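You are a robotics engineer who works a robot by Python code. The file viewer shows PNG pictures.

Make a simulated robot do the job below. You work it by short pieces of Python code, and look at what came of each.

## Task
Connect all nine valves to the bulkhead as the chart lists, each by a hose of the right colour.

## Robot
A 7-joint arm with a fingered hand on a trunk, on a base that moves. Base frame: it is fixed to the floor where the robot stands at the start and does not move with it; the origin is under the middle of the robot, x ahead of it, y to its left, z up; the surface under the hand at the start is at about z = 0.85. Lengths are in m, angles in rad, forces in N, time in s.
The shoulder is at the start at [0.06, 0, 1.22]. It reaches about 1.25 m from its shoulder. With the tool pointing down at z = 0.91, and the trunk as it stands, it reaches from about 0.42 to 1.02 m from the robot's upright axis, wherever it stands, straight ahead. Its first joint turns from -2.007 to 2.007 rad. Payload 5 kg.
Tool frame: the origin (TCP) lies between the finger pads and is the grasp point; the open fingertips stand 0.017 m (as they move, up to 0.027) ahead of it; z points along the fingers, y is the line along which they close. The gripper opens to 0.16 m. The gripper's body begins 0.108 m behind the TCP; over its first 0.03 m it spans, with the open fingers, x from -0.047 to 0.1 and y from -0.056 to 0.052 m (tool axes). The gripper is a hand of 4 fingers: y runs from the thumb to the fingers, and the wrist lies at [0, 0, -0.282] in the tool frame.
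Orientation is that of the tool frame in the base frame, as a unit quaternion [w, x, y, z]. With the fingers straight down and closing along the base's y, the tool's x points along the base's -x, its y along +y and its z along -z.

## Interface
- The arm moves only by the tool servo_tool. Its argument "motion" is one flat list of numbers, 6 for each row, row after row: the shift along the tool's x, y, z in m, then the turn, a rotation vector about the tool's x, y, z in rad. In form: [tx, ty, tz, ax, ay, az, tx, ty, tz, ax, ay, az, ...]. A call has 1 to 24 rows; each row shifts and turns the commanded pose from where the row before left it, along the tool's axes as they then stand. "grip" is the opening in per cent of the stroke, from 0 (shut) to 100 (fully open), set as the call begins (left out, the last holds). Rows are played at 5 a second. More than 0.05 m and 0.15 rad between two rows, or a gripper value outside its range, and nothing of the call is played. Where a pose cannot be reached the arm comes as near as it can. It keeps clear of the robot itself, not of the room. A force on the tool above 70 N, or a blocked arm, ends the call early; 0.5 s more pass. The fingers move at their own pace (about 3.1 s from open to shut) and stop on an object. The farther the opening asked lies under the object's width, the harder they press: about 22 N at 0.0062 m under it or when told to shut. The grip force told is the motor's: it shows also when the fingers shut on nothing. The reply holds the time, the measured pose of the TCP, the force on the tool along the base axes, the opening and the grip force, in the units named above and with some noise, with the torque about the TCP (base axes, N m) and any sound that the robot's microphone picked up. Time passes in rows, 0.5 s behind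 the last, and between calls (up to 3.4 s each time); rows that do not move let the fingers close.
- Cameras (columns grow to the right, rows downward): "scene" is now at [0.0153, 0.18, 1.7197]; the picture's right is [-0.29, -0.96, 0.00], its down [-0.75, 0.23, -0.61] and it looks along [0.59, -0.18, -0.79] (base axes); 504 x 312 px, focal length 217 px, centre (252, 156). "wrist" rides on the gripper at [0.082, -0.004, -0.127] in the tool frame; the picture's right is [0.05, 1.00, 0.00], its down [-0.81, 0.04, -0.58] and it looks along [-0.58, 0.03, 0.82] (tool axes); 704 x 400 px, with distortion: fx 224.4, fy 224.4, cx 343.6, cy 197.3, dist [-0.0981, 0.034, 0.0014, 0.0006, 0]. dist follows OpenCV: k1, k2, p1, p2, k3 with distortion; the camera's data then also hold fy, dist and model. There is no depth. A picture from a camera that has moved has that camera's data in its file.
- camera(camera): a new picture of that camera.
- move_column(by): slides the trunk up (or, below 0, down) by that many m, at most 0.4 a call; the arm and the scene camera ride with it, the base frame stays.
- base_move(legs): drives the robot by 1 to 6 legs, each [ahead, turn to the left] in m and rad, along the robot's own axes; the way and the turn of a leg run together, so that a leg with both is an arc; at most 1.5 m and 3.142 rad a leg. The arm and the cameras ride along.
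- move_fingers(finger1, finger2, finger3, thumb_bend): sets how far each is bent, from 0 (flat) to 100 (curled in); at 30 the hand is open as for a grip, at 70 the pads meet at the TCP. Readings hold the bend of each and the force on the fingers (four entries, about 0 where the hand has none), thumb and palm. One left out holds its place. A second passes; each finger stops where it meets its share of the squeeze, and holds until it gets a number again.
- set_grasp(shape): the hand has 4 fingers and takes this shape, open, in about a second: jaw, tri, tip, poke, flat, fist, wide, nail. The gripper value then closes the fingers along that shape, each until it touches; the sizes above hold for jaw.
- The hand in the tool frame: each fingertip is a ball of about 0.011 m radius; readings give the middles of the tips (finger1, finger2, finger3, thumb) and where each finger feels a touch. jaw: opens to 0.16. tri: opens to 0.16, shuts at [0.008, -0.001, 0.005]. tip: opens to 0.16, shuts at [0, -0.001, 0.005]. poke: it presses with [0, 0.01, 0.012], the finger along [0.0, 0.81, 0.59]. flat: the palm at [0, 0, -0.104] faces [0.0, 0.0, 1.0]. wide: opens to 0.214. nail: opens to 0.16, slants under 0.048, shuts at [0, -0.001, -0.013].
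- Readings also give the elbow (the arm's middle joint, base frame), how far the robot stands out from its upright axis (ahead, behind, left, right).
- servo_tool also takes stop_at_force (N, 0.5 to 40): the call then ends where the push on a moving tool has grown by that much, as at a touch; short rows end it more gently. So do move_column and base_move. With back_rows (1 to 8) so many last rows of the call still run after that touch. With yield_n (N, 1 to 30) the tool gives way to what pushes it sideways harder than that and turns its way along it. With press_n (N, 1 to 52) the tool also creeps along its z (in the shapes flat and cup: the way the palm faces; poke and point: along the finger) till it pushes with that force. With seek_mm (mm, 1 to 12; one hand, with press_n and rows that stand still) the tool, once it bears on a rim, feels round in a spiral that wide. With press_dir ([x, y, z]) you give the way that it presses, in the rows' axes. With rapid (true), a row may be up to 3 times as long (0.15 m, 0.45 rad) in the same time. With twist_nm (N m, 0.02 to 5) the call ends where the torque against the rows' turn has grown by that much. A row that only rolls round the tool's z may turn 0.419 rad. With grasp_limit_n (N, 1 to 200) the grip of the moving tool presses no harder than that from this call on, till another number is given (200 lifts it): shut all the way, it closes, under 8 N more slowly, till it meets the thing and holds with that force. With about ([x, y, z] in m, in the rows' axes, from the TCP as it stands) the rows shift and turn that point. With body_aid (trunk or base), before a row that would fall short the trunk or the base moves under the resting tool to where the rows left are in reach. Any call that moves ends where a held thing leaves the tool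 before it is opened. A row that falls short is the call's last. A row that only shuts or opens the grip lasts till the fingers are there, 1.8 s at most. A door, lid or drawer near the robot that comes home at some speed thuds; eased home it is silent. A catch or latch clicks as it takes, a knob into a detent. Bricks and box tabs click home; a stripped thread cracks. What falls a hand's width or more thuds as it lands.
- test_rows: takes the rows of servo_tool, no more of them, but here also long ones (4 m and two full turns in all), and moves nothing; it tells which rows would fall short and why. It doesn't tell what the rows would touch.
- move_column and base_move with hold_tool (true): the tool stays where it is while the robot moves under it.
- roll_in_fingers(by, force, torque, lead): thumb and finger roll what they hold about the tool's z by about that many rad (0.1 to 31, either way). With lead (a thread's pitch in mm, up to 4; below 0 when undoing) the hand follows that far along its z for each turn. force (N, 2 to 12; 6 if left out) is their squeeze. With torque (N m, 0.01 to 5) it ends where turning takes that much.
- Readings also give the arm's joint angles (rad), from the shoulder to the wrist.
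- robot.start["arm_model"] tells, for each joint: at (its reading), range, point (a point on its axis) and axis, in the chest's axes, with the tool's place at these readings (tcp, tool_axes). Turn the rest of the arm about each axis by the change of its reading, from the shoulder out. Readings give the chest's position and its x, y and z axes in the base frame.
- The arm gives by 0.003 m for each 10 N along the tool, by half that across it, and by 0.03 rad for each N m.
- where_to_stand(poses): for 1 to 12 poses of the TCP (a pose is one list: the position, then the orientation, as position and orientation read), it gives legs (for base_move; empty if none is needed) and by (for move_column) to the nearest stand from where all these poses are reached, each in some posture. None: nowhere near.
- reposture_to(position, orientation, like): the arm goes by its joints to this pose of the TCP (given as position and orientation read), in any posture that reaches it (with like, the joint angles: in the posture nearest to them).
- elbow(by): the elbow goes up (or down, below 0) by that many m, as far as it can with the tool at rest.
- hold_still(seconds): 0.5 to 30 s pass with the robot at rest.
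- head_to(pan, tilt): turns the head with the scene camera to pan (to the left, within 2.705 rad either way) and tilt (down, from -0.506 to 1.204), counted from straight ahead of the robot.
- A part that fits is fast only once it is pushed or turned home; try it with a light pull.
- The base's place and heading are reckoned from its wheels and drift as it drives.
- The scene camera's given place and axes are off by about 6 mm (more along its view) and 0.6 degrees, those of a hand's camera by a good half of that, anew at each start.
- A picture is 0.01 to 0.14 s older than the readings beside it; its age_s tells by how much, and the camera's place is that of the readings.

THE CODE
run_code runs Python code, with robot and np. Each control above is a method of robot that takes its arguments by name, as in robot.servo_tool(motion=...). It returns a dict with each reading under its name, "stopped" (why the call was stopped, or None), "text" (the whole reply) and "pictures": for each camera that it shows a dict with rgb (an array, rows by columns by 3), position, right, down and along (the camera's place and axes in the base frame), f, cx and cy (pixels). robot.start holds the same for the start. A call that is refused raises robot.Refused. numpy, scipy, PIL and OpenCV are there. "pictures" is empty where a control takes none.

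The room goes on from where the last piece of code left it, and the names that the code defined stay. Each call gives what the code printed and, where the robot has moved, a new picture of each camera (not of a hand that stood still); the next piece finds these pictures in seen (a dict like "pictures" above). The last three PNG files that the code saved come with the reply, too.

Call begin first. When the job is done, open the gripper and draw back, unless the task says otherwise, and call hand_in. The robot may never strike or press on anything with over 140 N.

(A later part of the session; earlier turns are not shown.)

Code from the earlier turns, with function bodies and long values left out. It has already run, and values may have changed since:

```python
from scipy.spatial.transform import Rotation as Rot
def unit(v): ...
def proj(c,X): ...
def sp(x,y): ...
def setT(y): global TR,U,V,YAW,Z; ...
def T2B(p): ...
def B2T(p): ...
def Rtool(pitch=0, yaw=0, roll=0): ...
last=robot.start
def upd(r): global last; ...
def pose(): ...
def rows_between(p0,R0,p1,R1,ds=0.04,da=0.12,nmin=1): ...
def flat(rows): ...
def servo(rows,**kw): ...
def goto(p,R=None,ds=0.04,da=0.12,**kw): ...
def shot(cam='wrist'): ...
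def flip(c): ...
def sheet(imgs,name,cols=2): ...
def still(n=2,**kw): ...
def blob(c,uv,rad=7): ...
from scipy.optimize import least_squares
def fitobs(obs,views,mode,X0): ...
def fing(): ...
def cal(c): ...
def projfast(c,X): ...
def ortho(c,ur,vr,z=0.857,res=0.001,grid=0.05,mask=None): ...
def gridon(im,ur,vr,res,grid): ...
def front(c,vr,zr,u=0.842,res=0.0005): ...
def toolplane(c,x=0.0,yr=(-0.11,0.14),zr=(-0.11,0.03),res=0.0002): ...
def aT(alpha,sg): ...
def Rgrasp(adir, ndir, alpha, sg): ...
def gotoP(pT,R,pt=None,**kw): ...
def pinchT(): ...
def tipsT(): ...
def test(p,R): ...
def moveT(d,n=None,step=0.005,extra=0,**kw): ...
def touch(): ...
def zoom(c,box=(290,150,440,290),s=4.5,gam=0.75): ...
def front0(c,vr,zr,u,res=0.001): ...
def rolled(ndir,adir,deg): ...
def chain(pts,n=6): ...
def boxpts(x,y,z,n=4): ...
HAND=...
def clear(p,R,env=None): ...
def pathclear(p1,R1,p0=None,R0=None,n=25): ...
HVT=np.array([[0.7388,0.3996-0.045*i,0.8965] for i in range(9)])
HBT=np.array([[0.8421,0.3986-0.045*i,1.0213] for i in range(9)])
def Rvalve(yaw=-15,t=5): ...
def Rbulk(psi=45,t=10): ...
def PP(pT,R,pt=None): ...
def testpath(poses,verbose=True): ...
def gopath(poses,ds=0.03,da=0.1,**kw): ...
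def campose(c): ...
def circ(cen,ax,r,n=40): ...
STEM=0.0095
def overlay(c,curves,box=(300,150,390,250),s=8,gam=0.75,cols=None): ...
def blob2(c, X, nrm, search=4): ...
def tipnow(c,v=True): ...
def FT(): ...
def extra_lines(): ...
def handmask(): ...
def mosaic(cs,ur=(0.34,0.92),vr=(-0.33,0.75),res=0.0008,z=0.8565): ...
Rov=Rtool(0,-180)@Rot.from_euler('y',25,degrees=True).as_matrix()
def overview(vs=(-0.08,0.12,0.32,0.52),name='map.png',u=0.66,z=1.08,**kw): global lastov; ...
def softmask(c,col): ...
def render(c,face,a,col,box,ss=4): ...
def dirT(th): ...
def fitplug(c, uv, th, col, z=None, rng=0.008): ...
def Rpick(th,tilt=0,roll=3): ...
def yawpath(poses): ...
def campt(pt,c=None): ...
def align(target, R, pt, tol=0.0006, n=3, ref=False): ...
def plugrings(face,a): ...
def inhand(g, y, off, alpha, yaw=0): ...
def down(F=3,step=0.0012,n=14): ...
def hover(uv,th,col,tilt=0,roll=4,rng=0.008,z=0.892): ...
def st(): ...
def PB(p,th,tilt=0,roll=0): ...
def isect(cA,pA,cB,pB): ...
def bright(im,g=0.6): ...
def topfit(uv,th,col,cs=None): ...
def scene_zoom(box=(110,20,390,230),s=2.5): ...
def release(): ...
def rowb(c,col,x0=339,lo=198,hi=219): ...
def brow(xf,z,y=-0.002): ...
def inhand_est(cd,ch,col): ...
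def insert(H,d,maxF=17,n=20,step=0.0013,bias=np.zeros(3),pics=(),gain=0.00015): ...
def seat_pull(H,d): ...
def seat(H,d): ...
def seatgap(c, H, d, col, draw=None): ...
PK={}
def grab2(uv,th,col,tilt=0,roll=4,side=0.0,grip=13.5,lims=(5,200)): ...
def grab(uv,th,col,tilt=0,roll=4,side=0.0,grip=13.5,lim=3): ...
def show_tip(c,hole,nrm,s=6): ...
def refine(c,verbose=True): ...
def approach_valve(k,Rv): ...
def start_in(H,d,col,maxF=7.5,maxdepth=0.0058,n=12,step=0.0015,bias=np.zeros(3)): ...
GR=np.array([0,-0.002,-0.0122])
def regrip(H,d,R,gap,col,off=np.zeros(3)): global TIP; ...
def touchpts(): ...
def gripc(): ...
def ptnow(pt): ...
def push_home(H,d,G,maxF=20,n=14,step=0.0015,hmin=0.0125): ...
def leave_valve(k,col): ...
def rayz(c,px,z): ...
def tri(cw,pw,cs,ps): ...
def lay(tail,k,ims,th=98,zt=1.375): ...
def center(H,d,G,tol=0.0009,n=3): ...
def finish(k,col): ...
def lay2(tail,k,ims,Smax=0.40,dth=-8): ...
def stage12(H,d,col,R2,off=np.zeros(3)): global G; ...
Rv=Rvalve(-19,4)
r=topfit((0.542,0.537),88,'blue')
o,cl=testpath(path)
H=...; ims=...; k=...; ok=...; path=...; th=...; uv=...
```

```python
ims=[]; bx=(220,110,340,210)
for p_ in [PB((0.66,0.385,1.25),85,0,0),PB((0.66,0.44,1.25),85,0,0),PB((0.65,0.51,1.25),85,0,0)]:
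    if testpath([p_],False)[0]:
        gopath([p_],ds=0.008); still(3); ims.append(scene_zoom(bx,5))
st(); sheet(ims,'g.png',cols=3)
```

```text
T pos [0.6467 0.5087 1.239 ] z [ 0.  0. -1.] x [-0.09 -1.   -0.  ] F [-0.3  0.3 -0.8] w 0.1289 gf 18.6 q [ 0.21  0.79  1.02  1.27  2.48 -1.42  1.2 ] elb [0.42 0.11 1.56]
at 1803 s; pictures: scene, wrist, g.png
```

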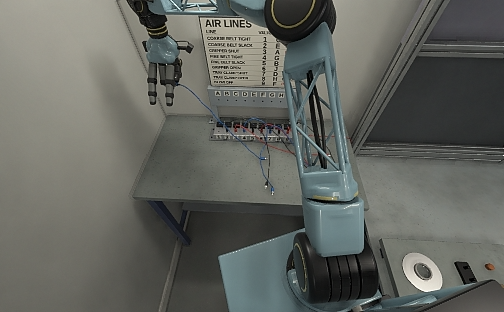

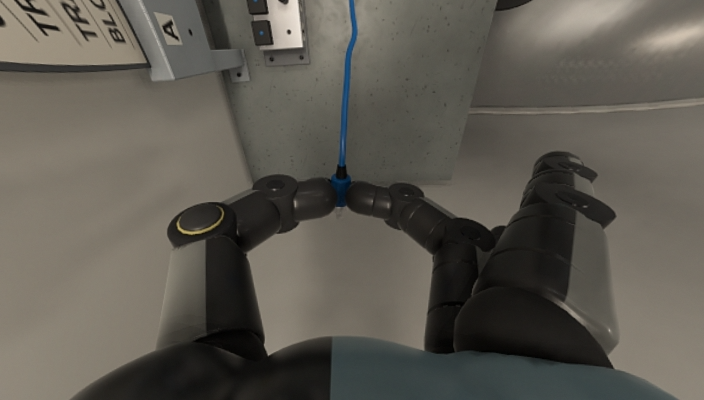

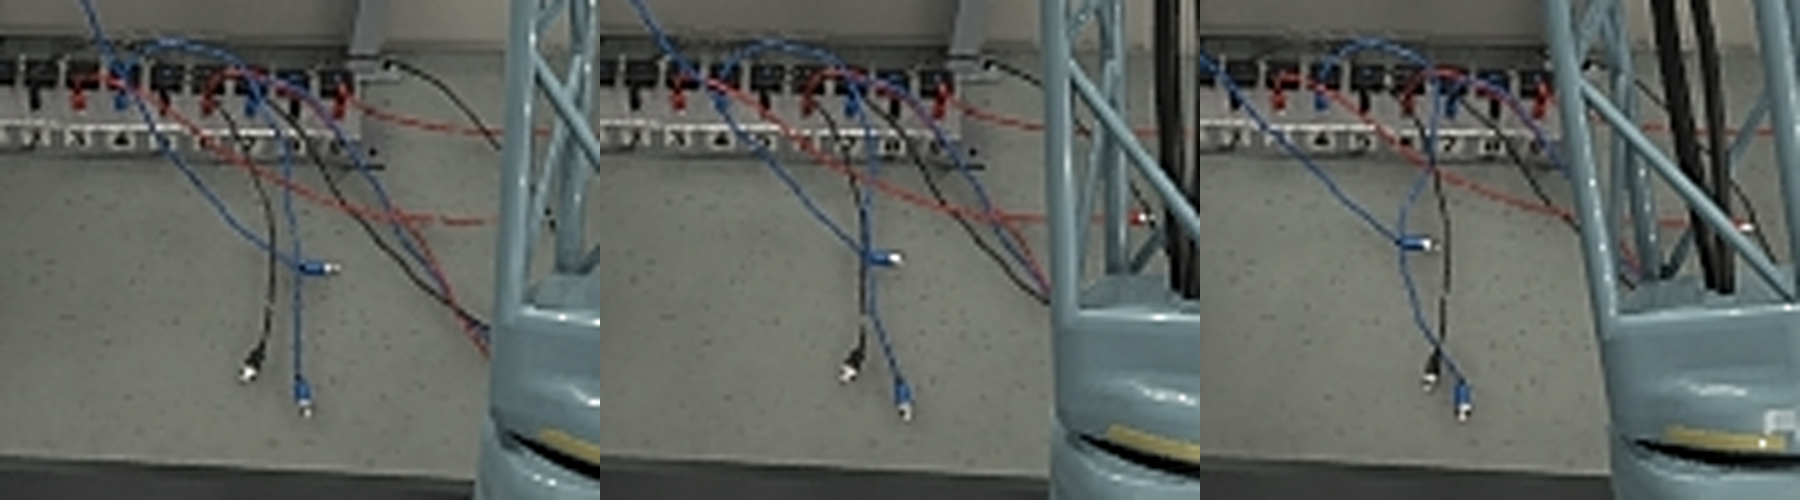

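```python
ims=[]
path=[PB((0.63,0.38,1.31),85,0,0),PB((0.62,0.26,1.36),85,0,0),PB((0.615,0.235,1.43),85,0,0)]
if testpath(path)[0]:
    gopath(path[:2],ds=0.015); ims.append(scene_zoom(bx,5)); gopath(path[2:],ds=0.005); still(5); ims.append(scene_zoom(bx,5)); ims.append(overlay(shot(),[],(240,0,440,160),3))
st(); sheet(ims,'g.png',cols=3)
```

```text
every row is in reach [(0.1405, 'th', 'chart', np.float64(0.38)), (0.1502, 'th', 'chart', np.float64(0.0)), (0.1602, 'th', 'chart', np.float64(0.0))]
T pos [0.6131 0.2337 1.416 ] z [-0. -0. -1.] x [-0.09 -1.    0.  ] F [ 0.1  0.  -0.4] w 0.1289 gf 19.0 q [ 0.97  0.52  1.47  1.49  2.62 -1.6   0.92] elb [ 0.29 -0.09  1.65]
at 1819 s; pictures: scene, wrist, g.png
```

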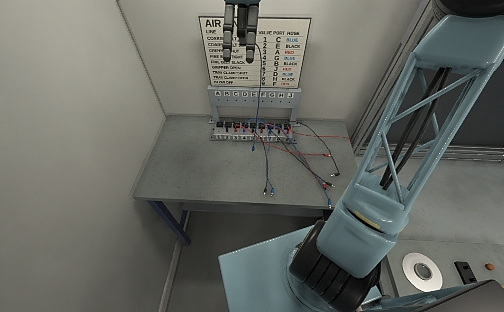

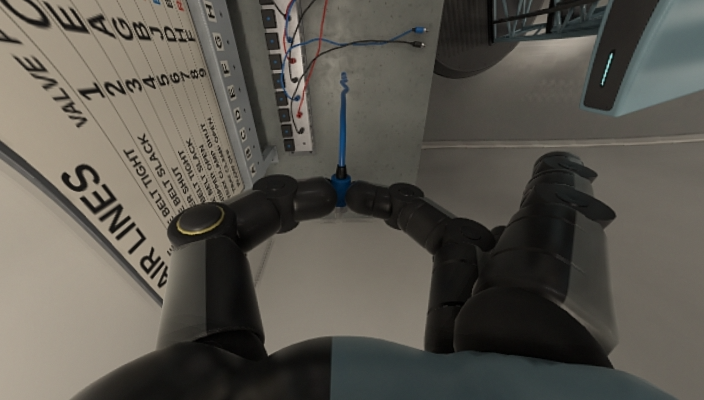

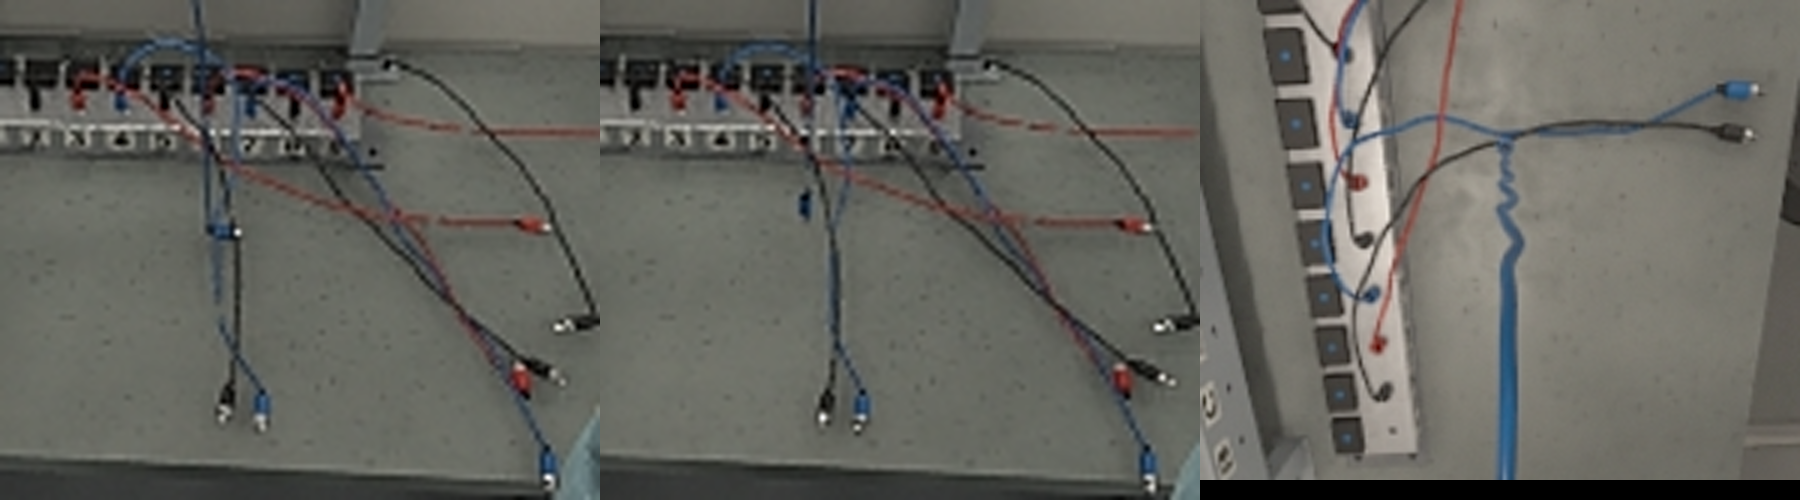

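```python
tail=np.array([0.405,0.235]); d=unit(np.array([0.99,0.12])); th=12
P=tail-0.057*B2T(Rpick(th,0,0)[:,0])[:2]
path=[PB((*P,1.425),th,0,0)]+[PB((*(tail+d*S),z),th,0,0) for S,z in ((0.057,1.378),(0.10,1.37),(0.15,1.358),(0.20,1.335),(0.245,1.28),(0.27,1.20))]
o,cl=testpath(path); ims=[]; bx=(200,120,300,215)
if o:
    gopath(path[:1],ds=0.008,da=0.05); upd(robot.hold_still(seconds=6))
    gopath(path[1:2],ds=0.008); gopath(path[2:],ds=0.012); ims.append(scene_zoom(bx,5))
    Rv=Rvalve(-19,4)
    path=[PB((0.68,0.30,1.14),60,0,0),PB((0.68,0.35,1.09),100,-15,0),PB((0.685,0.39,1.04),125,-45,0),PP((0.70,H[1]+0.015,1.0),Rv)]
    o,cl=testpath(path)
    if o and cl[0]>0.01:
        gopath(path,ds=0.015,da=0.08); st(); print(extra_lines())
        c=shot(); print('rowb',rowb(c,'blue'))
        c=approach_valve(k,Rv)
        if c is not None: ims=show_tip(c,H,Z)+ims
    sheet(ims,'g.png',cols=3)
```

```text
every row is in reach [(0.1662, 'th', 'chart', np.float64(0.0)), (0.3398, 'palm', 'chart', np.float64(1.0)), (0.2968, 'palm', 'chart', np.float64(1.0)), (0.2469, 'palm', 'chart', np.float64(1.0)), (0.1973, 'palm', 'chart', np.float64(1.0)), (0.1526, 'palm', 'chart', np.float64(1.0)), (0.1278, 'palm', 'chart', np.float64(1.0))]
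every row is in reach [(0.1083, 'palm', 'chart', np.float64(0.83)), (0.094, 'th', 'plate', np.float64(1.0)), (0.093, 'th', 'plate', np.float64(0.21)), (0.0941, 'f3', 'manif', np.float64(1.0))]
T pos [0.7033 0.4108 0.9985] z [ 0.94 -0.33 -0.07] x [ 0.06 -0.03  1.  ] F [ 0.3 -0.1  0.1] w 0.1289 gf 18.7 q [-0.16  1.1   0.49  1.85  1.   -1.75  1.15] elb [0.45 0.27 1.42]
[]
rowb 206.03458575782764
every row is in reach [(0.0504, 'f3', 'manif', np.float64(1.0)), (0.0245, 'f3', 'manif', np.float64(1.0)), (0.0225, 'th', 'manif', np.float64(1.0))]
[-0.5  0.1 -0.3] []
[-0.0003 -0.0004  0.0001] [ 0.4  0.5 -0.3]
refine ABCDEFGHJ res 0.09 d [-0.0005 -0.0006  0.0001] [-0.0008  0.0001 -0.001 ]
[0.0003 0.0004 0.0039]
at 1861 s; pictures: scene, wrist, g.png
```

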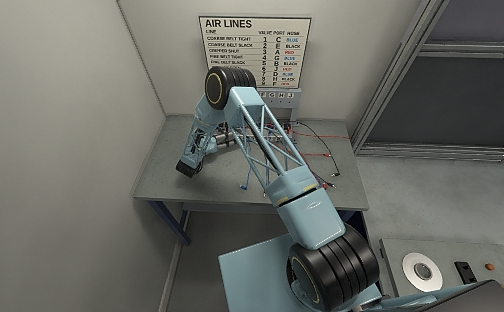

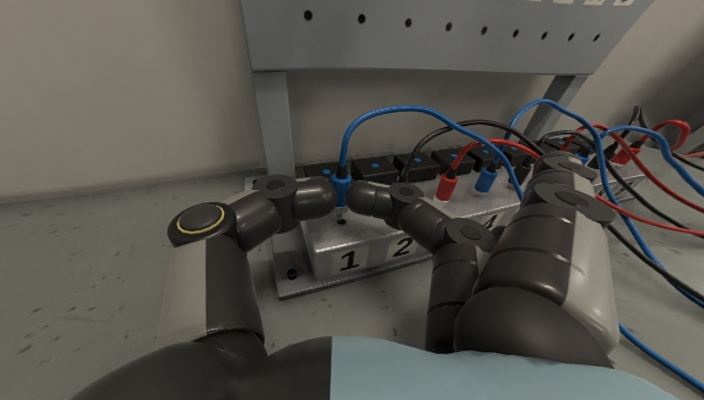

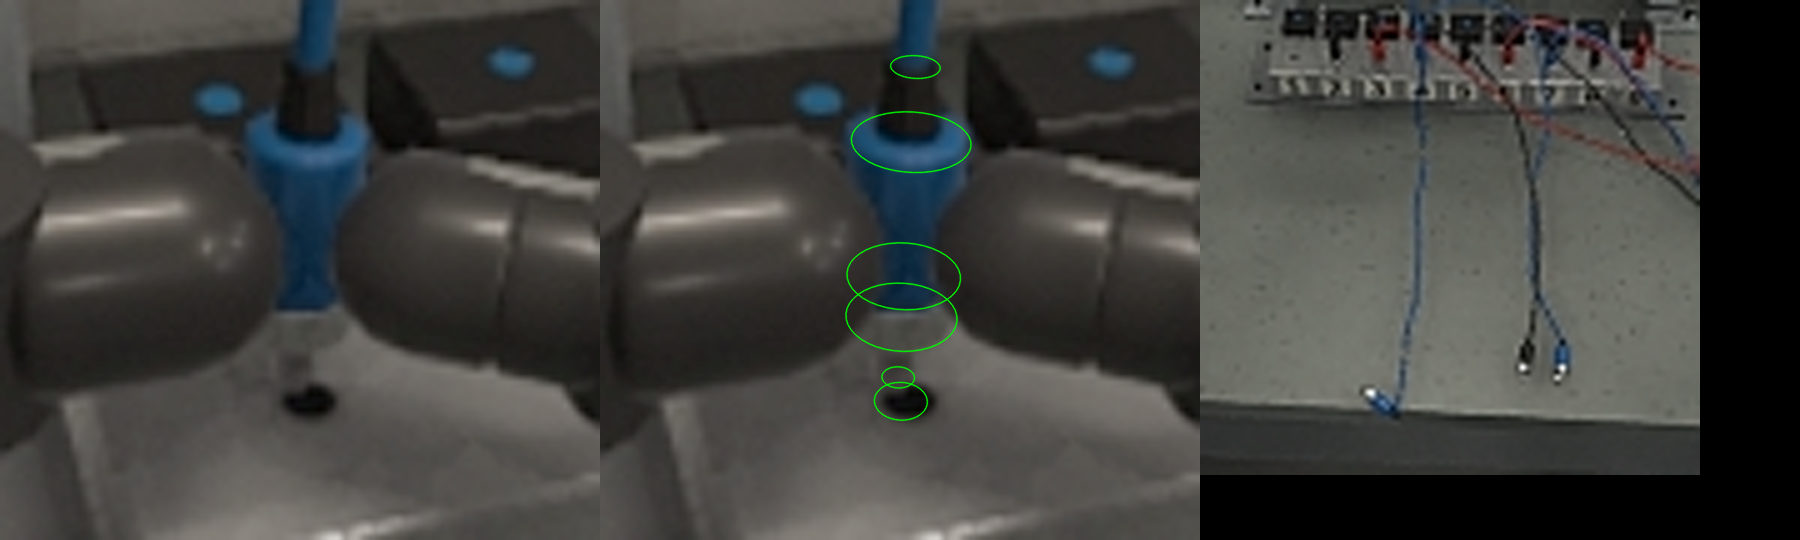

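```python
moveT((-0.0005,-0.0015,-0.0008),n=1,extra=2)
ok,ims=stage12(H,(0,0,-1),'blue',Rvalve(-22,6),off=np.array([0.001,0.0,0.001]))
sheet(ims,'g.png',cols=4)
if ok:
    sn,ims=finish(1,'blue'); sheet(ims,'g2.png',cols=3)
    if sn:
        moveT((-0.04,0.0,0.10),step=0.025)
        o,cl=testpath([PP((0.66,0.48,1.10),Rov)])
        if o: overview(vs=(0.42,0.15,-0.08),z=1.11)
```

```text
0 [-0.5 -0.1  1.2] [-0.1 -0.3  0. ] 0.0 []
1 [-0.1 -1.3 -0.3] [ 0.1 -0.2  0.4] -0.1 []
2 [ 0.6 -1.3 -1. ] [-0.8 -2.6  2. ] -0.1 []
3 [-0.3 -1.2 -2.1] [ 1.5 -0.8  2.9] -0.2 []
4 [-0.1 -1.3 -2.7] [ 0.3 -0.9  4.9] -0.4 []
5 [-0.2 -1.2 -3.8] [-0.1 -1.3  6.3] -0.5 []
6 [ 0.2 -1.4 -4.1] [-0.5 -1.3  7.5] -0.5 []
7 [-0.3 -0.9 -7.7] [-0.5 -1.   8.5] -2.6 []
open [-0.1 -0.2  0.6] []
gap 0.005214305856467457
at [-0.0003  0.0006  0.0001] [-0.2 -0.1 -0.2] []
[0.0, 18.0, 0.1, 0.0, 18.6, 0.1] [-0.   0.6 -0.1]
    touch: [-, [-0.0002, 0.0054, -0.0133], -, [0.0004, -0.008, -0.0128]]
TIP [-0.0277 -0.0027 -0.0105]
G [ 0.0001 -0.0013 -0.013 ] over axis [-0.3 -1.4 22.6]
center [-0.3 -1.4 22.6] [-0.  -0.   0.5]
center [-0.3 -1.3 22.5] [ 0.1 -1.1  1.2]
center [ 0.6 -1.1 22.7] [ 0.5 -2.6  3.5]
0 [ 0.6  0.4 22.1] [-1.2 -3.4  5.8] [0.0, 20.9, 0.0, 16.9, 0.0] []
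1 [ 0.4  0.1 21.9] [-0.7 -2.2  9.2] [0.0, 20.4, 0.1, 17.7, 0.0] []
2 [ 0.4  0.9 20.3] [-1.5 -3.   9. ] [0.1, 20.9, 0.0, 17.1, 0.1] []
3 [-0.9  0.6 18.9] [-0.4 -2.   9.6] [0.0, 20.2, 0.0, 17.6, 0.0] ['heard: snap']
4 [-0.8  0.6 18.9] [-0.  -1.7 10.1] [0.1, 20.0, 0.1, 17.7, 0.0] []
5 [ 0.4  0.2 18.7] [-1.9 -2.8 14. ] [0.1, 20.9, 0.1, 17.4, 0.0] []
True
open [-0.6 -0.5  2.6] []
gap 0.0012020535657025115 [0.6 0.2 0.1] []
[-0.2  0.3  0.7] []
every row is in reach [(0.07, 'wrist', 'left', np.float64(0.0))]
at 1897 s; pictures: scene, wrist, g.png, g2.png, map.png
```

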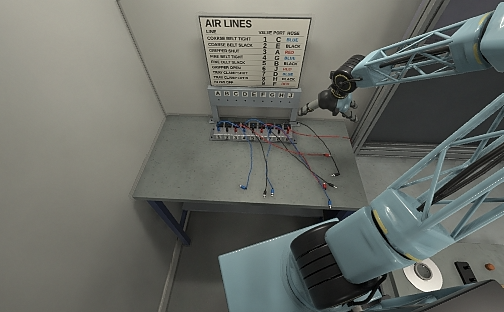

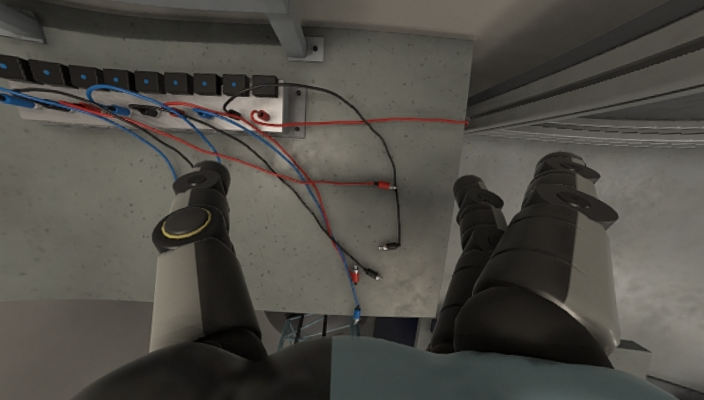

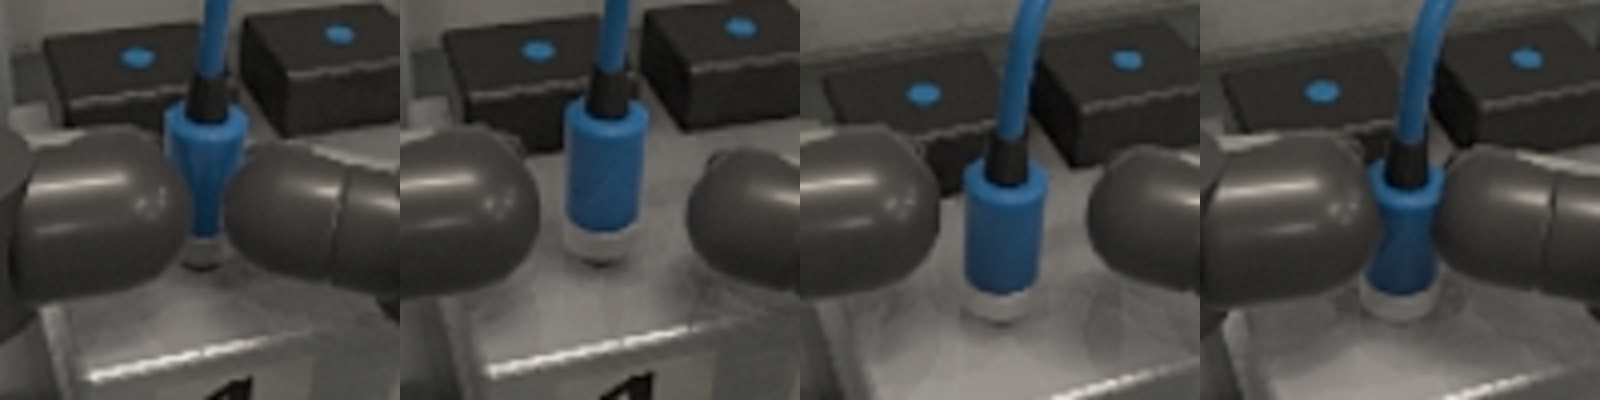

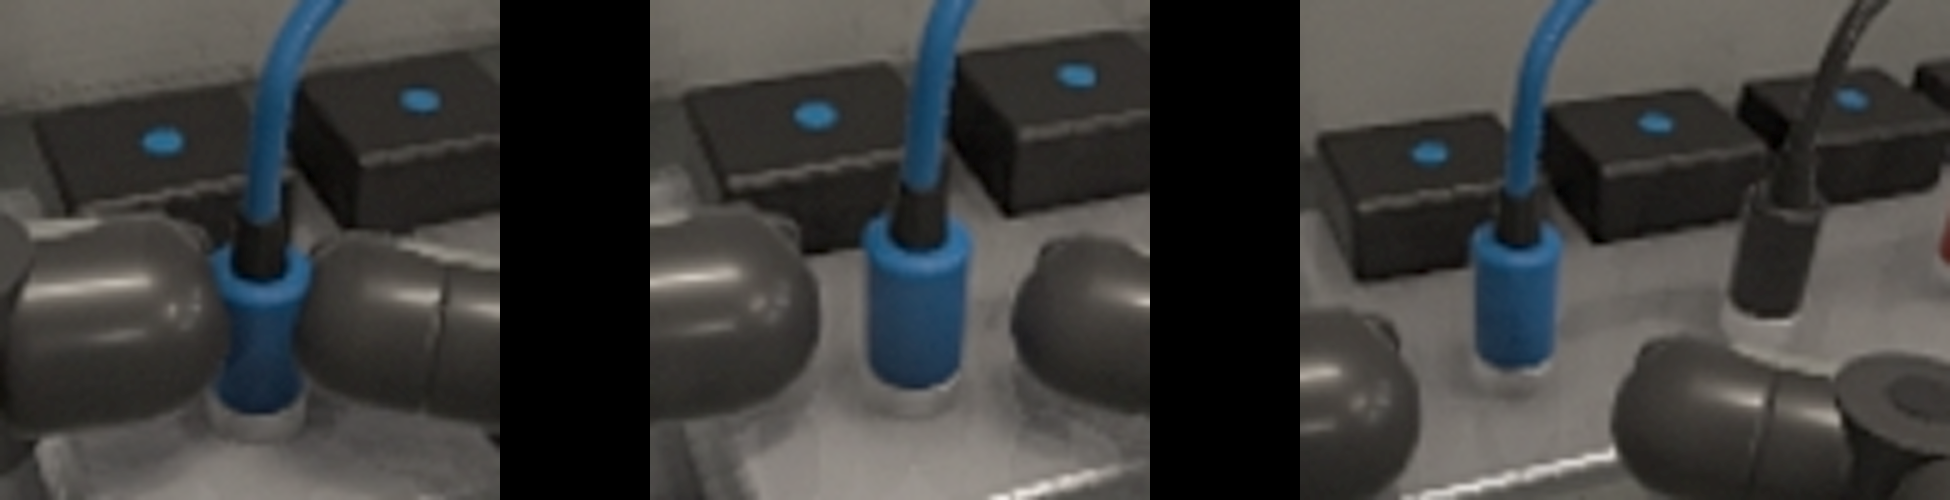

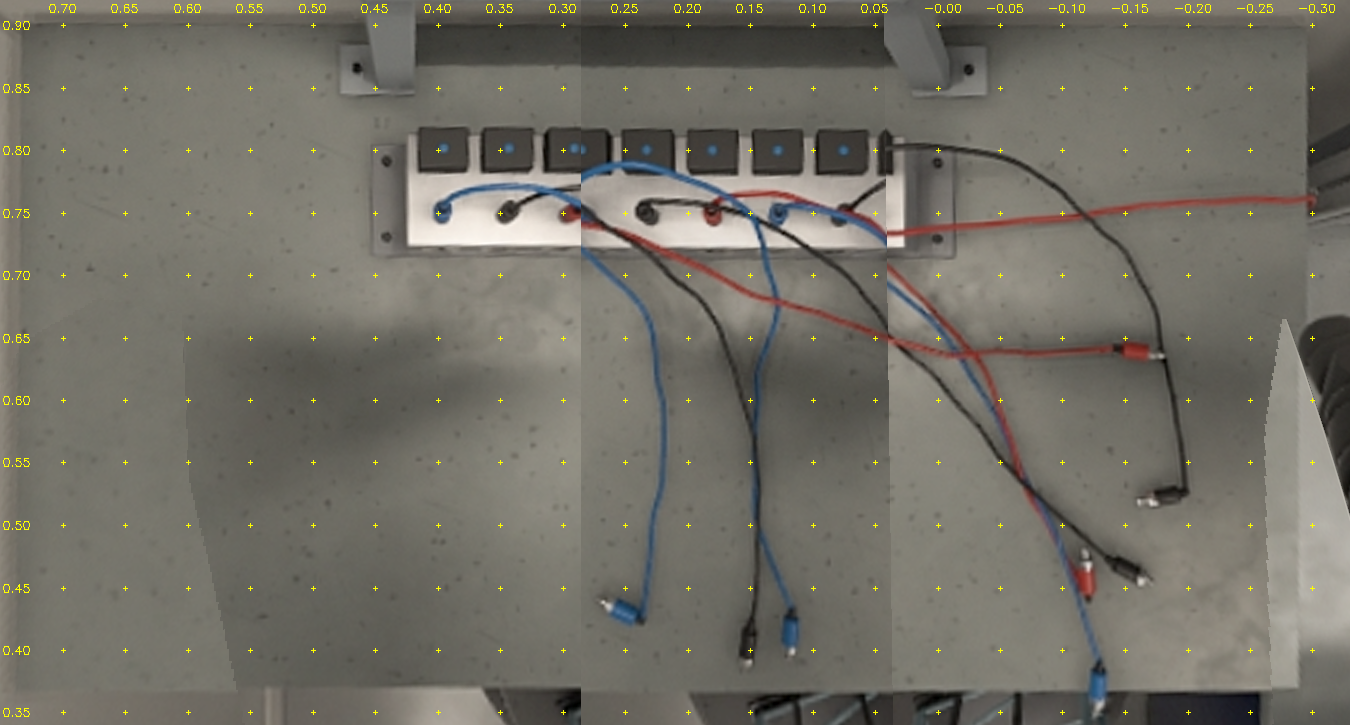

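```python
print({h:np.round(A,3).tolist() for h,A in HAND.items() if h not in('wrist','palm')})
print(np.round(HAND['palm'],3).tolist())
H=HBT[2]
for psi in (30,45,60,75):
    for t in (5,10,15,20,28):
        R=Rbulk(psi,t)
        a=clear(*PP(H-[0.0235,0,0],R,GR))[:3]; b=clear(*PP(H-[0.018,0,0],R,GR))[:3]
        print(psi,t,a,'|',b[:2])
```

```text
-0.026, -0.016, 0.013], [0.0, -0.031, -0.016, 0.013], [0.0, -0.036, -0.017, 0.014], [0.0, -0.041, -0.018, 0.014], [0.0, -0.041, -0.018, 0.014], [0.0, -0.046, -0.025, 0.014], [0.0, -0.051, -0.033, 0.015], [0.0, -0.056, -0.04, 0.015], [0.0, -0.061, -0.048, 0.016], [0.0, -0.066, -0.055, 0.016], [0.0, -0.066, -0.055, 0.016], [0.0, -0.06, -0.066, 0.016], [0.0, -0.054, -0.077, 0.016], [0.0, -0.047, -0.088, 0.016], [0.0, -0.041, -0.099, 0.016], [0.0, -0.035, -0.11, 0.016]], 'f1': [[0.03, 0.125, -0.015, 0.009], [0.03, 0.123, -0.018, 0.009], [0.03, 0.12, -0.021, 0.01], [0.03, 0.118, -0.024, 0.01], [0.03, 0.115, -0.026, 0.01], [0.03, 0.113, -0.029, 0.01], [0.03, 0.11, -0.032, 0.011], [0.03, 0.108, -0.035, 0.011], [0.03, 0.108, -0.035, 0.011], [0.03, 0.098, -0.046, 0.011], [0.03, 0.087, -0.056, 0.012], [0.03, 0.077, -0.067, 0.012], [0.03, 0.066, -0.078, 0.012], [0.03, 0.056, -0.089, 0.012], [0.03, 0.045, -0.099, 0.013], [0.03, 0.035, -0.11, 0.013]], 'f3': [[-0.03, 0.125, -0.015, 0.009], [-0.03, 0.123, -0.018, 0.009], [-0.03, 0.12, -0.021, 0.01], [-0.03, 0.118, -0.024, 0.01], [-0.03, 0.115, -0.026, 0.01], [-0.03, 0.113, -0.029, 0.01], [-0.03, 0.11, -0.032, 0.011], [-0.03, 0.108, -0.035, 0.011], [-0.03, 0.108, -0.035, 0.011], [-0.03, 0.098, -0.046, 0.011], [-0.03, 0.087, -0.056, 0.012], [-0.03, 0.077, -0.067, 0.012], [-0.03, 0.066, -0.078, 0.012], [-0.03, 0.056, -0.089, 0.012], [-0.03, 0.045, -0.099, 0.013], [-0.03, 0.035, -0.11, 0.013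]], 'cam': [[0.05, -0.03, -0.16, 0.0], [0.05, -0.03, -0.143, 0.0], [0.05, -0.03, -0.125, 0.0], [0.05, -0.03, -0.108, 0.0], [0.05, -0.012, -0.16, 0.0], [0.05, -0.012, -0.143, 0.0], [0.05, -0.012, -0.125, 0.0], [0.05, -0.012, -0.108, 0.0], [0.05, 0.007, -0.16, 0.0], [0.05, 0.007, -0.143, 0.0], [0.05, 0.007, -0.125, 0.0], [0.05, 0.007, -0.108, 0.0], [0.05, 0.025, -0.16, 0.0], [0.05, 0.025, -0.143, 0.0], [0.05, 0.025, -0.125, 0.0], [0.05, 0.025, -0.108, 0.0], [0.067, -0.03, -0.16, 0.0], [0.067, -0.03, -0.143, 0.0], [0.067, -0.03, -0.125, 0.0], [0.067, -0.03, -0.108, 0.0], [0.067, -0.012, -0.16, 0.0], [0.067, -0.012, -0.143, 0.0], [0.067, -0.012, -0.125, 0.0], [0.067, -0.012, -0.108, 0.0], [0.067, 0.007, -0.16, 0.0], [0.067, 0.007, -0.143, 0.0], [0.067, 0.007, -0.125, 0.0], [0.067, 0.007, -0.108, 0.0], [0.067, 0.025, -0.16, 0.0], [0.067, 0.025, -0.143, 0.0], [0.067, 0.025, -0.125, 0.0], [0.067, 0.025, -0.108, 0.0], [0.083, -0.03, -0.16, 0.0], [0.083, -0.03, -0.143, 0.0], [0.083, -0.03, -0.125, 0.0], [0.083, -0.03, -0.108, 0.0], [0.083, -0.012, -0.16, 0.0], [0.083, -0.012, -0.143, 0.0], [0.083, -0.012, -0.125, 0.0], [0.083, -0.012, -0.108, 0.0], [0.083, 0.007, -0.16, 0.0], [0.083, 0.007, -0.143, 0.0], [0.083, 0.007, -0.125, 0.0], [0.083, 0.007, -0.108, 0.0], [0.083, 0.025, -0.16, 0.0], [0.083, 0.025, -0.143, 0.0], [0.083, 0.025, -0.125, 0.0], [0.083, 0.025, -0.108, 0.0], [0.1, -0.03, -0.16, 0.0], [0.1, -0.03, -0.143, 0.0], [0.1, -0.03, -0.125, 0.0], [0.1, -0.03, -0.108, 0.0], [0.1, -0.012, -0.16, 0.0], [0.1, -0.012, -0.143, 0.0], [0.1, -0.012, -0.125, 0.0], [0.1, -0.012, -0.108, 0.0], [0.1, 0.007, -0.16, 0.0], [0.1, 0.007, -0.143, 0.0], [0.1, 0.007, -0.125, 0.0], [0.1, 0.007, -0.108, 0.0], [0.1, 0.025, -0.16, 0.0], [0.1, 0.025, -0.143, 0.0], [0.1, 0.025, -0.125, 0.0], [0.1, 0.025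, -0.108, 0.0]]}
[[-0.049, -0.056, -0.167, 0.0], [-0.049, -0.056, -0.146, 0.0], [-0.049, -0.056, -0.125, 0.0], [-0.049, -0.056, -0.104, 0.0], [-0.049, -0.019, -0.167, 0.0], [-0.049, -0.019, -0.146, 0.0], [-0.049, -0.019, -0.125, 0.0], [-0.049, -0.019, -0.104, 0.0], [-0.049, 0.019, -0.167, 0.0], [-0.049, 0.019, -0.146, 0.0], [-0.049, 0.019, -0.125, 0.0], [-0.049, 0.019, -0.104, 0.0], [-0.049, 0.056, -0.167, 0.0], [-0.049, 0.056, -0.146, 0.0], [-0.049, 0.056, -0.125, 0.0], [-0.049, 0.056, -0.104, 0.0], [-0.016, -0.056, -0.167, 0.0], [-0.016, -0.056, -0.146, 0.0], [-0.016, -0.056, -0.125, 0.0], [-0.016, -0.056, -0.104, 0.0], [-0.016, -0.019, -0.167, 0.0], [-0.016, -0.019, -0.146, 0.0], [-0.016, -0.019, -0.125, 0.0], [-0.016, -0.019, -0.104, 0.0], [-0.016, 0.019, -0.167, 0.0], [-0.016, 0.019, -0.146, 0.0], [-0.016, 0.019, -0.125, 0.0], [-0.016, 0.019, -0.104, 0.0], [-0.016, 0.056, -0.167, 0.0], [-0.016, 0.056, -0.146, 0.0], [-0.016, 0.056, -0.125, 0.0], [-0.016, 0.056, -0.104, 0.0], [0.016, -0.056, -0.167, 0.0], [0.016, -0.056, -0.146, 0.0], [0.016, -0.056, -0.125, 0.0], [0.016, -0.056, -0.104, 0.0], [0.016, -0.019, -0.167, 0.0], [0.016, -0.019, -0.146, 0.0], [0.016, -0.019, -0.125, 0.0], [0.016, -0.019, -0.104, 0.0], [0.016, 0.019, -0.167, 0.0], [0.016, 0.019, -0.146, 0.0], [0.016, 0.019, -0.125, 0.0], [0.016, 0.019, -0.104, 0.0], [0.016, 0.056, -0.167, 0.0], [0.016, 0.056, -0.146, 0.0], [0.016, 0.056, -0.125, 0.0], [0.016, 0.056, -0.104, 0.0], [0.049, -0.056, -0.167, 0.0], [0.049, -0.056, -0.146, 0.0], [0.049, -0.056, -0.125, 0.0], [0.049, -0.056, -0.104, 0.0], [0.049, -0.019, -0.167, 0.0], [0.049, -0.019, -0.146, 0.0], [0.049, -0.019, -0.125, 0.0], [0.049, -0.019, -0.104, 0.0], [0.049, 0.019, -0.167, 0.0], [0.049, 0.019, -0.146, 0.0], [0.049, 0.019, -0.125, 0.0], [0.049,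 0.019, -0.104, 0.0], [0.049, 0.056, -0.167, 0.0], [0.049, 0.056, -0.146, 0.0], [0.049, 0.056, -0.125, 0.0], [0.049, 0.056, -0.104, 0.0]]
30 5 [(-0.0098, 'palm', 'plate'), (-0.0065, 'f3', 'plate'), (0.0006, 'palm', 'chart')] | [(-0.0071, 'palm', 'plate'), (-0.0065, 'f3', 'plate')]
30 10 [(-0.007, 'palm', 'plate'), (-0.0043, 'f3', 'plate'), (0.0033, 'f3', 'chart')] | [(-0.007, 'palm', 'plate'), (-0.0043, 'f3', 'plate')]
30 15 [(-0.0021, 'f3', 'plate'), (-0.0002, 'palm', 'plate'), (0.0041, 'f3', 'chart')] | [(-0.0049, 'palm', 'plate'), (-0.0021, 'f3', 'plate')]
30 20 [(-0.0, 'f3', 'plate'), (0.0052, 'f3', 'chart'), (0.0088, 'palm', 'plate')] | [(-0.0003, 'f3', 'chart'), (-0.0, 'f3', 'plate')]
30 28 [(0.0031, 'f3', 'plate'), (0.0072, 'f3', 'chart'), (0.0117, 'th', 'plate')] | [(0.0017, 'f3', 'chart'), (0.0031, 'f3', 'plate')]
45 5 [(-0.0144, 'palm', 'plate'), (0.0006, 'palm', 'chart'), (0.0025, 'f3', 'chart')] | [(-0.0089, 'palm', 'plate'), (-0.0049, 'palm', 'chart')]
45 10 [(-0.0089, 'palm', 'plate'), (0.0033, 'f3', 'chart'), (0.0091, 'palm', 'chart')] | [(-0.0144, 'palm', 'plate'), (-0.0022, 'f3', 'chart')]
45 15 [(-0.0002, 'palm', 'plate'), (0.0041, 'f3', 'chart'), (0.0109, 'th', 'plate')] | [(-0.0057, 'palm', 'plate'), (-0.0014, 'f3', 'chart')]
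45 20 [(0.0052, 'f3', 'chart'), (0.0088, 'palm', 'plate'), (0.0114, 'th', 'plate')] | [(-0.0003, 'f3', 'chart'), (0.0033, 'palm', 'plate')]
45 28 [(0.0072, 'f3', 'chart'), (0.0117, 'th', 'plate'), (0.0133, 'f2', 'plate')] | [(0.0017, 'f3', 'chart'), (0.0062, 'th', 'plate')]
60 5 [(-0.0144, 'palm', 'plate'), (0.0006, 'palm', 'chart'), (0.0025, 'f3', 'chart')] | [(-0.0126, 'palm', 'plate'), (-0.0049, 'palm', 'chart')]
60 10 [(-0.0089, 'palm', 'plate'), (0.0033, 'f3', 'chart'), (0.0072, 'f3', 'plate')] | [(-0.0144, 'palm', 'plate'), (-0.0022, 'f3', 'chart')]
60 15 [(-0.0002, 'palm', 'plate'), (0.0041, 'f3', 'chart'), (0.0109, 'th', 'plate')] | [(-0.0057, 'palm', 'plate'), (-0.0014, 'f3', 'chart')]
60 20 [(0.0052, 'f3', 'chart'), (0.0088, 'palm', 'plate'), (0.0114, 'th', 'plate')] | [(-0.0003, 'f3', 'chart'), (0.0033, 'palm', 'plate')]
60 28 [(0.0072, 'f3', 'chart'), (0.0117, 'th', 'plate'), (0.0133, 'f2', 'plate')] | [(0.0017, 'f3', 'chart'), (0.0062, 'th', 'plate')]
75 5 [(-0.0144, 'palm', 'plate'), (-0.0127, 'wrist', 'plate'), (-0.011, 'f3', 'plate')] | [(-0.0182, 'wrist', 'plate'), (-0.0165, 'f3', 'plate')]
75 10 [(-0.0089, 'palm', 'plate'), (-0.003, 'f3', 'plate'), (0.0033, 'f3', 'chart')] | [(-0.0144, 'palm', 'plate'), (-0.0077, 'f3', 'plate')]
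75 15 [(-0.0002, 'palm', 'plate'), (0.0041, 'f3', 'chart'), (0.0047, 'f3', 'plate')] | [(-0.0057, 'palm', 'plate'), (-0.0014, 'f3', 'chart')]
75 20 [(0.0052, 'f3', 'chart'), (0.0088, 'palm', 'plate'), (0.0114, 'th', 'plate')] | [(-0.0003, 'f3', 'chart'), (0.0033, 'palm', 'plate')]
75 28 [(0.0072, 'f3', 'chart'), (0.0117, 'th', 'plate'), (0.0133, 'f2', 'plate')] | [(0.0017, 'f3', 'chart'), (0.0062, 'th', 'plate')]
at 1897 s; pictures: none, as the robot has not moved
```

```python
print([ (j['range']) for j in robot.start['arm_model']['joints']] if 'joints' in robot.start['arm_model'] else robot.start['arm_model'])
st(); print(B2T(Rov[:,0]),B2T(Rov[:,1]),B2T(Rov[:,2]))
r=topfit((0.639,-0.158),265,'red'); uv,th=r[0],r[1]
for tl,ro in ((15,4),(15,7),(20,5),(20,8),(20,10)): print(tl,ro,clear(*PB((uv[0],uv[1],0.863),th,tl,ro))[:5])
H=HBT[0]; Rb=Rbulk(45,20)
pth=[PB((0.62,-0.1,1.1),200,10,0),PB((uv[0],uv[1],0.95),th,20,8),PB((uv[0],uv[1],0.865),th,20,8),PB((0.62,-0.05,1.05),th,20,0),PB((0.62,0.2,1.12),320,20,0),PP(H-[0.06,0,0],Rb,GR)]
def testfull(poses):
    p0,R0=pose(); rows=[]; n=max(1,24//len(poses))
    for p,R in poses:
        rows+=rows_between(p0,R0,p,R,ds=10,da=10,nmin=n); p0,R0=p,R
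    return robot.test_rows(motion=flat(rows))['text']
print(testfull(pth))
```

```text
{'at': [0.82414, 0.29915, 0.30456, 1.88705, -0.10594, 0.97058, -2.04326], 'range': [[-1.95477, 1.95477], [-0.31416, 2.70526], [-2.56563, 2.56563], [0.03491, 2.56563], [-2.86234, 2.86234], [-2.00713, 2.00713], [-3.00197, 3.00197]], 'point': [[0.0599, 0.0001, -0.0999], [0.0599, 0.0001, 0.0001], [0.0899, -0.0323, 0.1432], [0.1961, -0.128, 0.465], [0.324, -0.1984, 0.4172], [0.5545, -0.3159, 0.2403], [0.5545, -0.3159, 0.1703]], 'axis': [[0.0001, -0.0001, -1.0], [0.7339, 0.6792, 0.0], [0.2001, -0.2163, 0.9556], [0.5055, 0.8583, 0.0884], [0.7354, -0.375, -0.5644], [0.455, 0.8905, 0.0011], [0.0009, 0.0008, -1.0]], 'slides': [False, False, False, False, False, False, False], 'tcp': [0.5547, -0.3157, -0.0414], 'tool_axes': [[-1.0, 0.0, -0.0009], [0.0, 1.0, 0.0008], [0.0009, 0.0008, -1.0]]}
T pos [ 0.6644 -0.0803  1.1053] z [ 0.42  0.01 -0.91] x [0.91 0.01 0.42] F [ 0.7 -0.1  0.8] w 0.1599 gf 0.0 q [ 1.56  0.58  1.23  2.19  2.01 -0.52 -0.78] elb [ 0.2  -0.23  1.63]
[0.9063 0.     0.4226] [ 0. -1.  0.] [ 0.4226  0.     -0.9063]
topfit [ 0.6397 -0.1548] 266.0 0.87
15 4 [(0.0006, 'th', 'table'), (0.0027, 'f2', 'table'), (0.0072, 'f1', 'table'), (0.0227, 'f3', 'table'), (0.0754, 'cam', 'manif')]
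15 7 [(-0.0008, 'th', 'table'), (0.0034, 'f2', 'table'), (0.0139, 'f1', 'table'), (0.0293, 'f3', 'table'), (0.0752, 'cam', 'table')]
20 5 [(0.0004, 'th', 'table'), (0.0029, 'f2', 'table'), (0.0069, 'f1', 'table'), (0.0273, 'f3', 'table'), (0.0656, 'cam', 'table')]
20 8 [(-0.0016, 'th', 'table'), (0.0036, 'f2', 'table'), (0.0136, 'f1', 'table'), (0.0339, 'f3', 'table'), (0.0638, 'cam', 'table')]
20 10 [(-0.003, 'th', 'table'), (0.0041, 'f2', 'table'), (0.018, 'f1', 'table'), (0.0382, 'f3', 'table'), (0.0626, 'cam', 'table')]
would fall short: row 24 (row 24: joint 7 at its end (1 is at the shoulder); short by 0.019 m and 0.07 rad; another posture of the arm reaches the last pose; with body_aid the robot looks for a place from which the rows are in reach)
fingertips at the last pose, as now bent (base frame): [[0.881, 0.199, 1.103], [0.908, 0.17, 1.071], [0.928, 0.166, 1.118], [0.86, 0.047, 0.944]]
at 1897 s; pictures: scene, wrist
```

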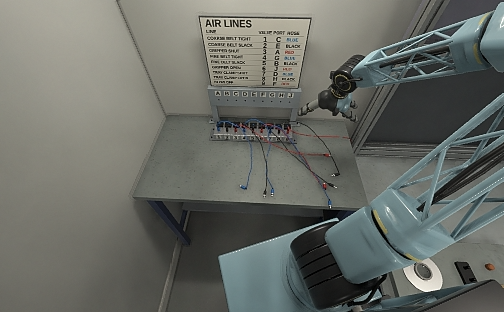

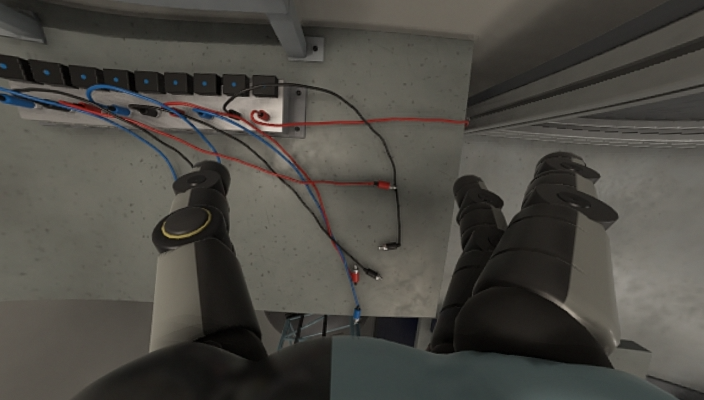

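```python
AM=robot.start['arm_model']; 
print([k for k in last.keys()]); print([l for l in last['text'].split('\n') if l.startswith(('chest','trunk'))])
q_at=np.array(AM['at']); q_rng=np.array(AM['range']); q_pt=np.array(AM['point']); q_ax=np.array(AM['axis'])
def chest():
    ks=[k for k in last.keys() if k.startswith('chest')]
    return {k:last[k] for k in ks}
print(chest())
```

```text
['stopped', 'text', 't', 'position', 'orientation', 'ft_force', 'moment', 'gripper_width', 'grasp_force', 'shape', 'bend', 'finger forces', 'fingertips', 'joint angles', 'elbow', "joints allow a turn about the tool's z of", 'trunk travel left (down, up)', 'robot x, y, heading', 'stands out', 'chest position', 'chest axes', 'head pan, tilt', 'pictures']
['trunk travel left (down, up): [-0.575, 0.415]', 'chest position: [0.0008, 0.0012, 1.2198]', 'chest axes: [[1.0, 0.0002, -0.0004], [-0.0002, 1.0, -0.0003], [0.0004, 0.0003, 1.0]]']
{'chest position': [0.0008, 0.0012, 1.2198], 'chest axes': [[1.0, 0.0002, -0.0004], [-0.0002, 1.0, -0.0003], [0.0004, 0.0003, 1.0]]}
at 1897 s; pictures: none, as the robot has not moved
```

```python
CP=np.array(last['chest position']); TA=np.array(AM['tool_axes']).T
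def fk(q,pts=False):
    R=np.eye(3); p=np.zeros(3); P=[]
    for i in range(7):
        Ri=Rot.from_rotvec(q_ax[i]*(q[i]-q_at[i])).as_matrix()
        P.append(CP+p+R@q_pt[i])
        p=p+R@(q_pt[i]-Ri@q_pt[i]); R=R@Ri
    o=(CP+p+R@np.array(AM['tcp']),R@TA)
    return o+(np.array(P),) if pts else o
pf,Rf=fk(last['joint angles']); p0,R0=pose(); print(pf-p0,Rot.from_matrix(Rf.T@R0).as_rotvec())
def ik(p,R,q0,fix=None,lim=True):
    def f(q):
        a,B=fk(q); r=np.r_[(a-p)*10,Rot.from_matrix(B.T@R).as_rotvec(),(q-q0)*0.001]
        return np.r_[r,(q[fix[0]]-fix[1])] if fix else r
    s=least_squares(f,np.clip(q0,q_rng[:,0]+1e-3,q_rng[:,1]-1e-3),bounds=(q_rng[:,0],q_rng[:,1]) if lim else (-9,9))
    return s.x,np.linalg.norm(s.fun[:6])
rng_=np.random.default_rng(0)
for i in (0,4,8):
    p,R=PP(HBT[i]-[0.02,0,0],Rbulk(45,20),GR); print('port',i)
    for q3 in (-1.2,-0.6,0,0.6,1.2,1.8):
        seen_=[]
        for tr in range(6):
            q0=np.array([0.6*q3,0.7,q3,1.7,rng_.uniform(-2.5,2.5),rng_.uniform(-1.5,1.5),rng_.uniform(-2.8,2.8)])
            q,e=ik(p,R,q0,(2,q3))
            if e<0.003 and not any(np.abs(q-s_).max()<0.1 for s_ in seen_):
                seen_.append(q); print('  ',q.round(2),'elb',B2T(fk(q,True)[2][3]).round(2))
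```

```text
[-0.0005  0.0015  0.0009] [ 0.0011 -0.0027 -0.0007]
port 0
   [-0.67  1.25 -1.2   1.69  2.13  1.37 -2.24] elb [0.34 0.41 1.36]
   [-0.67  1.25 -1.2   1.69 -1.01 -1.37  0.9 ] elb [0.34 0.41 1.36]
   [-0.35  0.89 -0.6   1.69 -1.33 -0.92  0.69] elb [0.38 0.27 1.51]
   [-0.35  0.89 -0.6   1.69  1.82  0.92 -2.45] elb [0.38 0.27 1.51]
   [ 0.07  0.79  0.    1.69 -1.57 -0.57  0.63] elb [0.43 0.13 1.54]
   [ 0.07  0.79  0.    1.69  1.57  0.57 -2.51] elb [0.43 0.13 1.54]
   [ 0.49  0.89  0.6   1.69 -2.06 -0.23  0.85] elb [ 0.47 -0.01  1.51]
   [ 0.49  0.89  0.6   1.69  1.08  0.23 -2.29] elb [ 0.47 -0.01  1.51]
   [ 0.8   1.25  1.2   1.69 -1.32  0.34 -0.26] elb [ 0.5  -0.15  1.36]
   [ 0.8   1.25  1.2   1.69  1.82 -0.34  2.88] elb [ 0.5  -0.15  1.36]
   [ 0.85  1.84  1.8   1.69 -1.85  0.98 -0.28] elb [ 0.5  -0.17  1.1 ]
   [ 0.85  1.84  1.8   1.69  1.29 -0.98  2.86] elb [ 0.5  -0.17  1.1 ]
port 4
   [-0.44  1.22 -1.2   1.77 -1.1  -1.55  0.69] elb [0.42 0.33 1.38]
   [-0.11  0.85 -0.6   1.77  1.7   1.07 -2.6 ] elb [0.42 0.18 1.52]
   [-0.11  0.85 -0.6   1.77 -1.44 -1.07  0.54] elb [0.42 0.18 1.52]
   [ 0.33  0.75  0.    1.77  1.44  0.72 -2.6 ] elb [0.43 0.03 1.55]
   [ 0.33  0.75 -0.    1.77 -1.7  -0.72  0.54] elb [0.43 0.03 1.55]
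   [ 0.76  0.85  0.6   1.77  0.97  0.39 -2.36] elb [ 0.43 -0.11  1.52]
   [ 0.76  0.85  0.6   1.77 -2.17 -0.39  0.78] elb [ 0.43 -0.11  1.52]
   [ 1.1   1.22  1.2   1.77 -0.85  0.35 -0.86] elb [ 0.43 -0.27  1.38]
   [ 1.1   1.22  1.2   1.77  2.29 -0.35  2.28] elb [ 0.43 -0.27  1.38]
   [ 1.14  1.86  1.8   1.77 -1.66  1.01 -0.53] elb [ 0.43 -0.29  1.09]
   [ 1.14  1.86  1.8   1.77  1.48 -1.01  2.61] elb [ 0.43 -0.29  1.09]
port 8
   [-0.16  1.24 -1.2   1.72  1.94  1.71 -2.6 ] elb [0.49 0.22 1.37]
   [-0.16  1.24 -1.2   1.72 -1.2  -1.71  0.54] elb [0.49 0.22 1.37]
   [ 0.16  0.88 -0.6   1.72 -1.59 -1.22  0.46] elb [0.46 0.08 1.51]
   [ 0.17  0.88 -0.6   1.72  1.55  1.22 -2.69] elb [0.46 0.07 1.51]
   [ 0.59  0.78 -0.    1.72  1.23  0.88 -2.61] elb [ 0.43 -0.07  1.54]
   [ 0.59  0.78 -0.    1.72 -1.91 -0.88  0.53] elb [ 0.43 -0.07  1.54]
   [ 1.01  0.88  0.6   1.72  0.73  0.58 -2.32] elb [ 0.39 -0.21  1.51]
   [ 1.34  1.24  1.2   1.72 -0.5   0.52 -1.37] elb [ 0.35 -0.35  1.37]
   [ 1.34  1.24  1.2   1.72  2.64 -0.52  1.78] elb [ 0.35 -0.35  1.37]
   [ 1.38  1.85  1.8   1.72  1.72 -1.08  2.3 ] elb [ 0.34 -0.37  1.09]
   [ 1.38  1.85  1.8   1.72 -1.43  1.08 -0.85] elb [ 0.34 -0.37  1.09]
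at 1897 s; pictures: none, as the robot has not moved
```

```python
def R2q(R):
    x=Rot.from_matrix(R).as_quat(); return [float(x[3]),float(x[0]),float(x[1]),float(x[2])]
P0=PB((0.50,0.10,1.22),200,0,0)
if testpath([P0])[0]:
    gopath([P0],ds=0.04,da=0.12,grip=15); st()
    q,e=ik(*P0,np.array([0.3,0.3,0,2.0,0,1.0,0.3]),(2,0.0)); print(q.round(2),e)
    qc=np.array(last['joint angles'])
    for s_ in np.linspace(0,1,6):
        a,B,Pj=fk(qc+(q-qc)*s_,True); print(B2T(a).round(2),B2T(Pj[5]).round(2),B2T(Pj[3]).round(2),clear(a,B)[0])
```

```text
every row is in reach [(0.1446, 'f1', 'fence', np.float64(0.0))]
gopath err [ 0.0021 -0.0021 -0.0036] 0.010464024814272114
T pos [0.5027 0.096  1.2036] z [ 0.   -0.01 -1.  ] x [0.94 0.33 0.  ] F [-0.7  0.6  0.1] w 0.0527 gf 0.2 q [ 1.55  0.56  1.71  2.17  2.52 -1.14 -1.08] elb [ 0.19 -0.2   1.65]
[0.19 0.01 0.   2.17 0.   0.96 1.39] 1.916166320319984e-06
[0.5 0.1 1.2] [0.5  0.1  1.49] [ 0.19 -0.2   1.65] (0.255, 'cam', 'chart')
[0.65 0.11 1.18] [0.53 0.13 1.43] [ 0.23 -0.13  1.67] (0.1594, 'f1', 'chart')
[0.73 0.18 1.2 ] [0.53 0.14 1.4 ] [ 0.23 -0.06  1.68] (0.0842, 'f1', 'chart')
[0.69 0.25 1.2 ] [0.53 0.14 1.41] [ 0.2  -0.01  1.7 ] (0.0878, 'f1', 'chart')
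[0.6  0.23 1.19] [0.52 0.13 1.44] [0.16 0.03 1.71] (0.1675, 'f1', 'chart')
[0.5  0.1  1.21] [0.5  0.1  1.49] [0.1  0.03 1.72] (0.2568, 'cam', 'chart')
at 1900 s; pictures: scene, wrist
```

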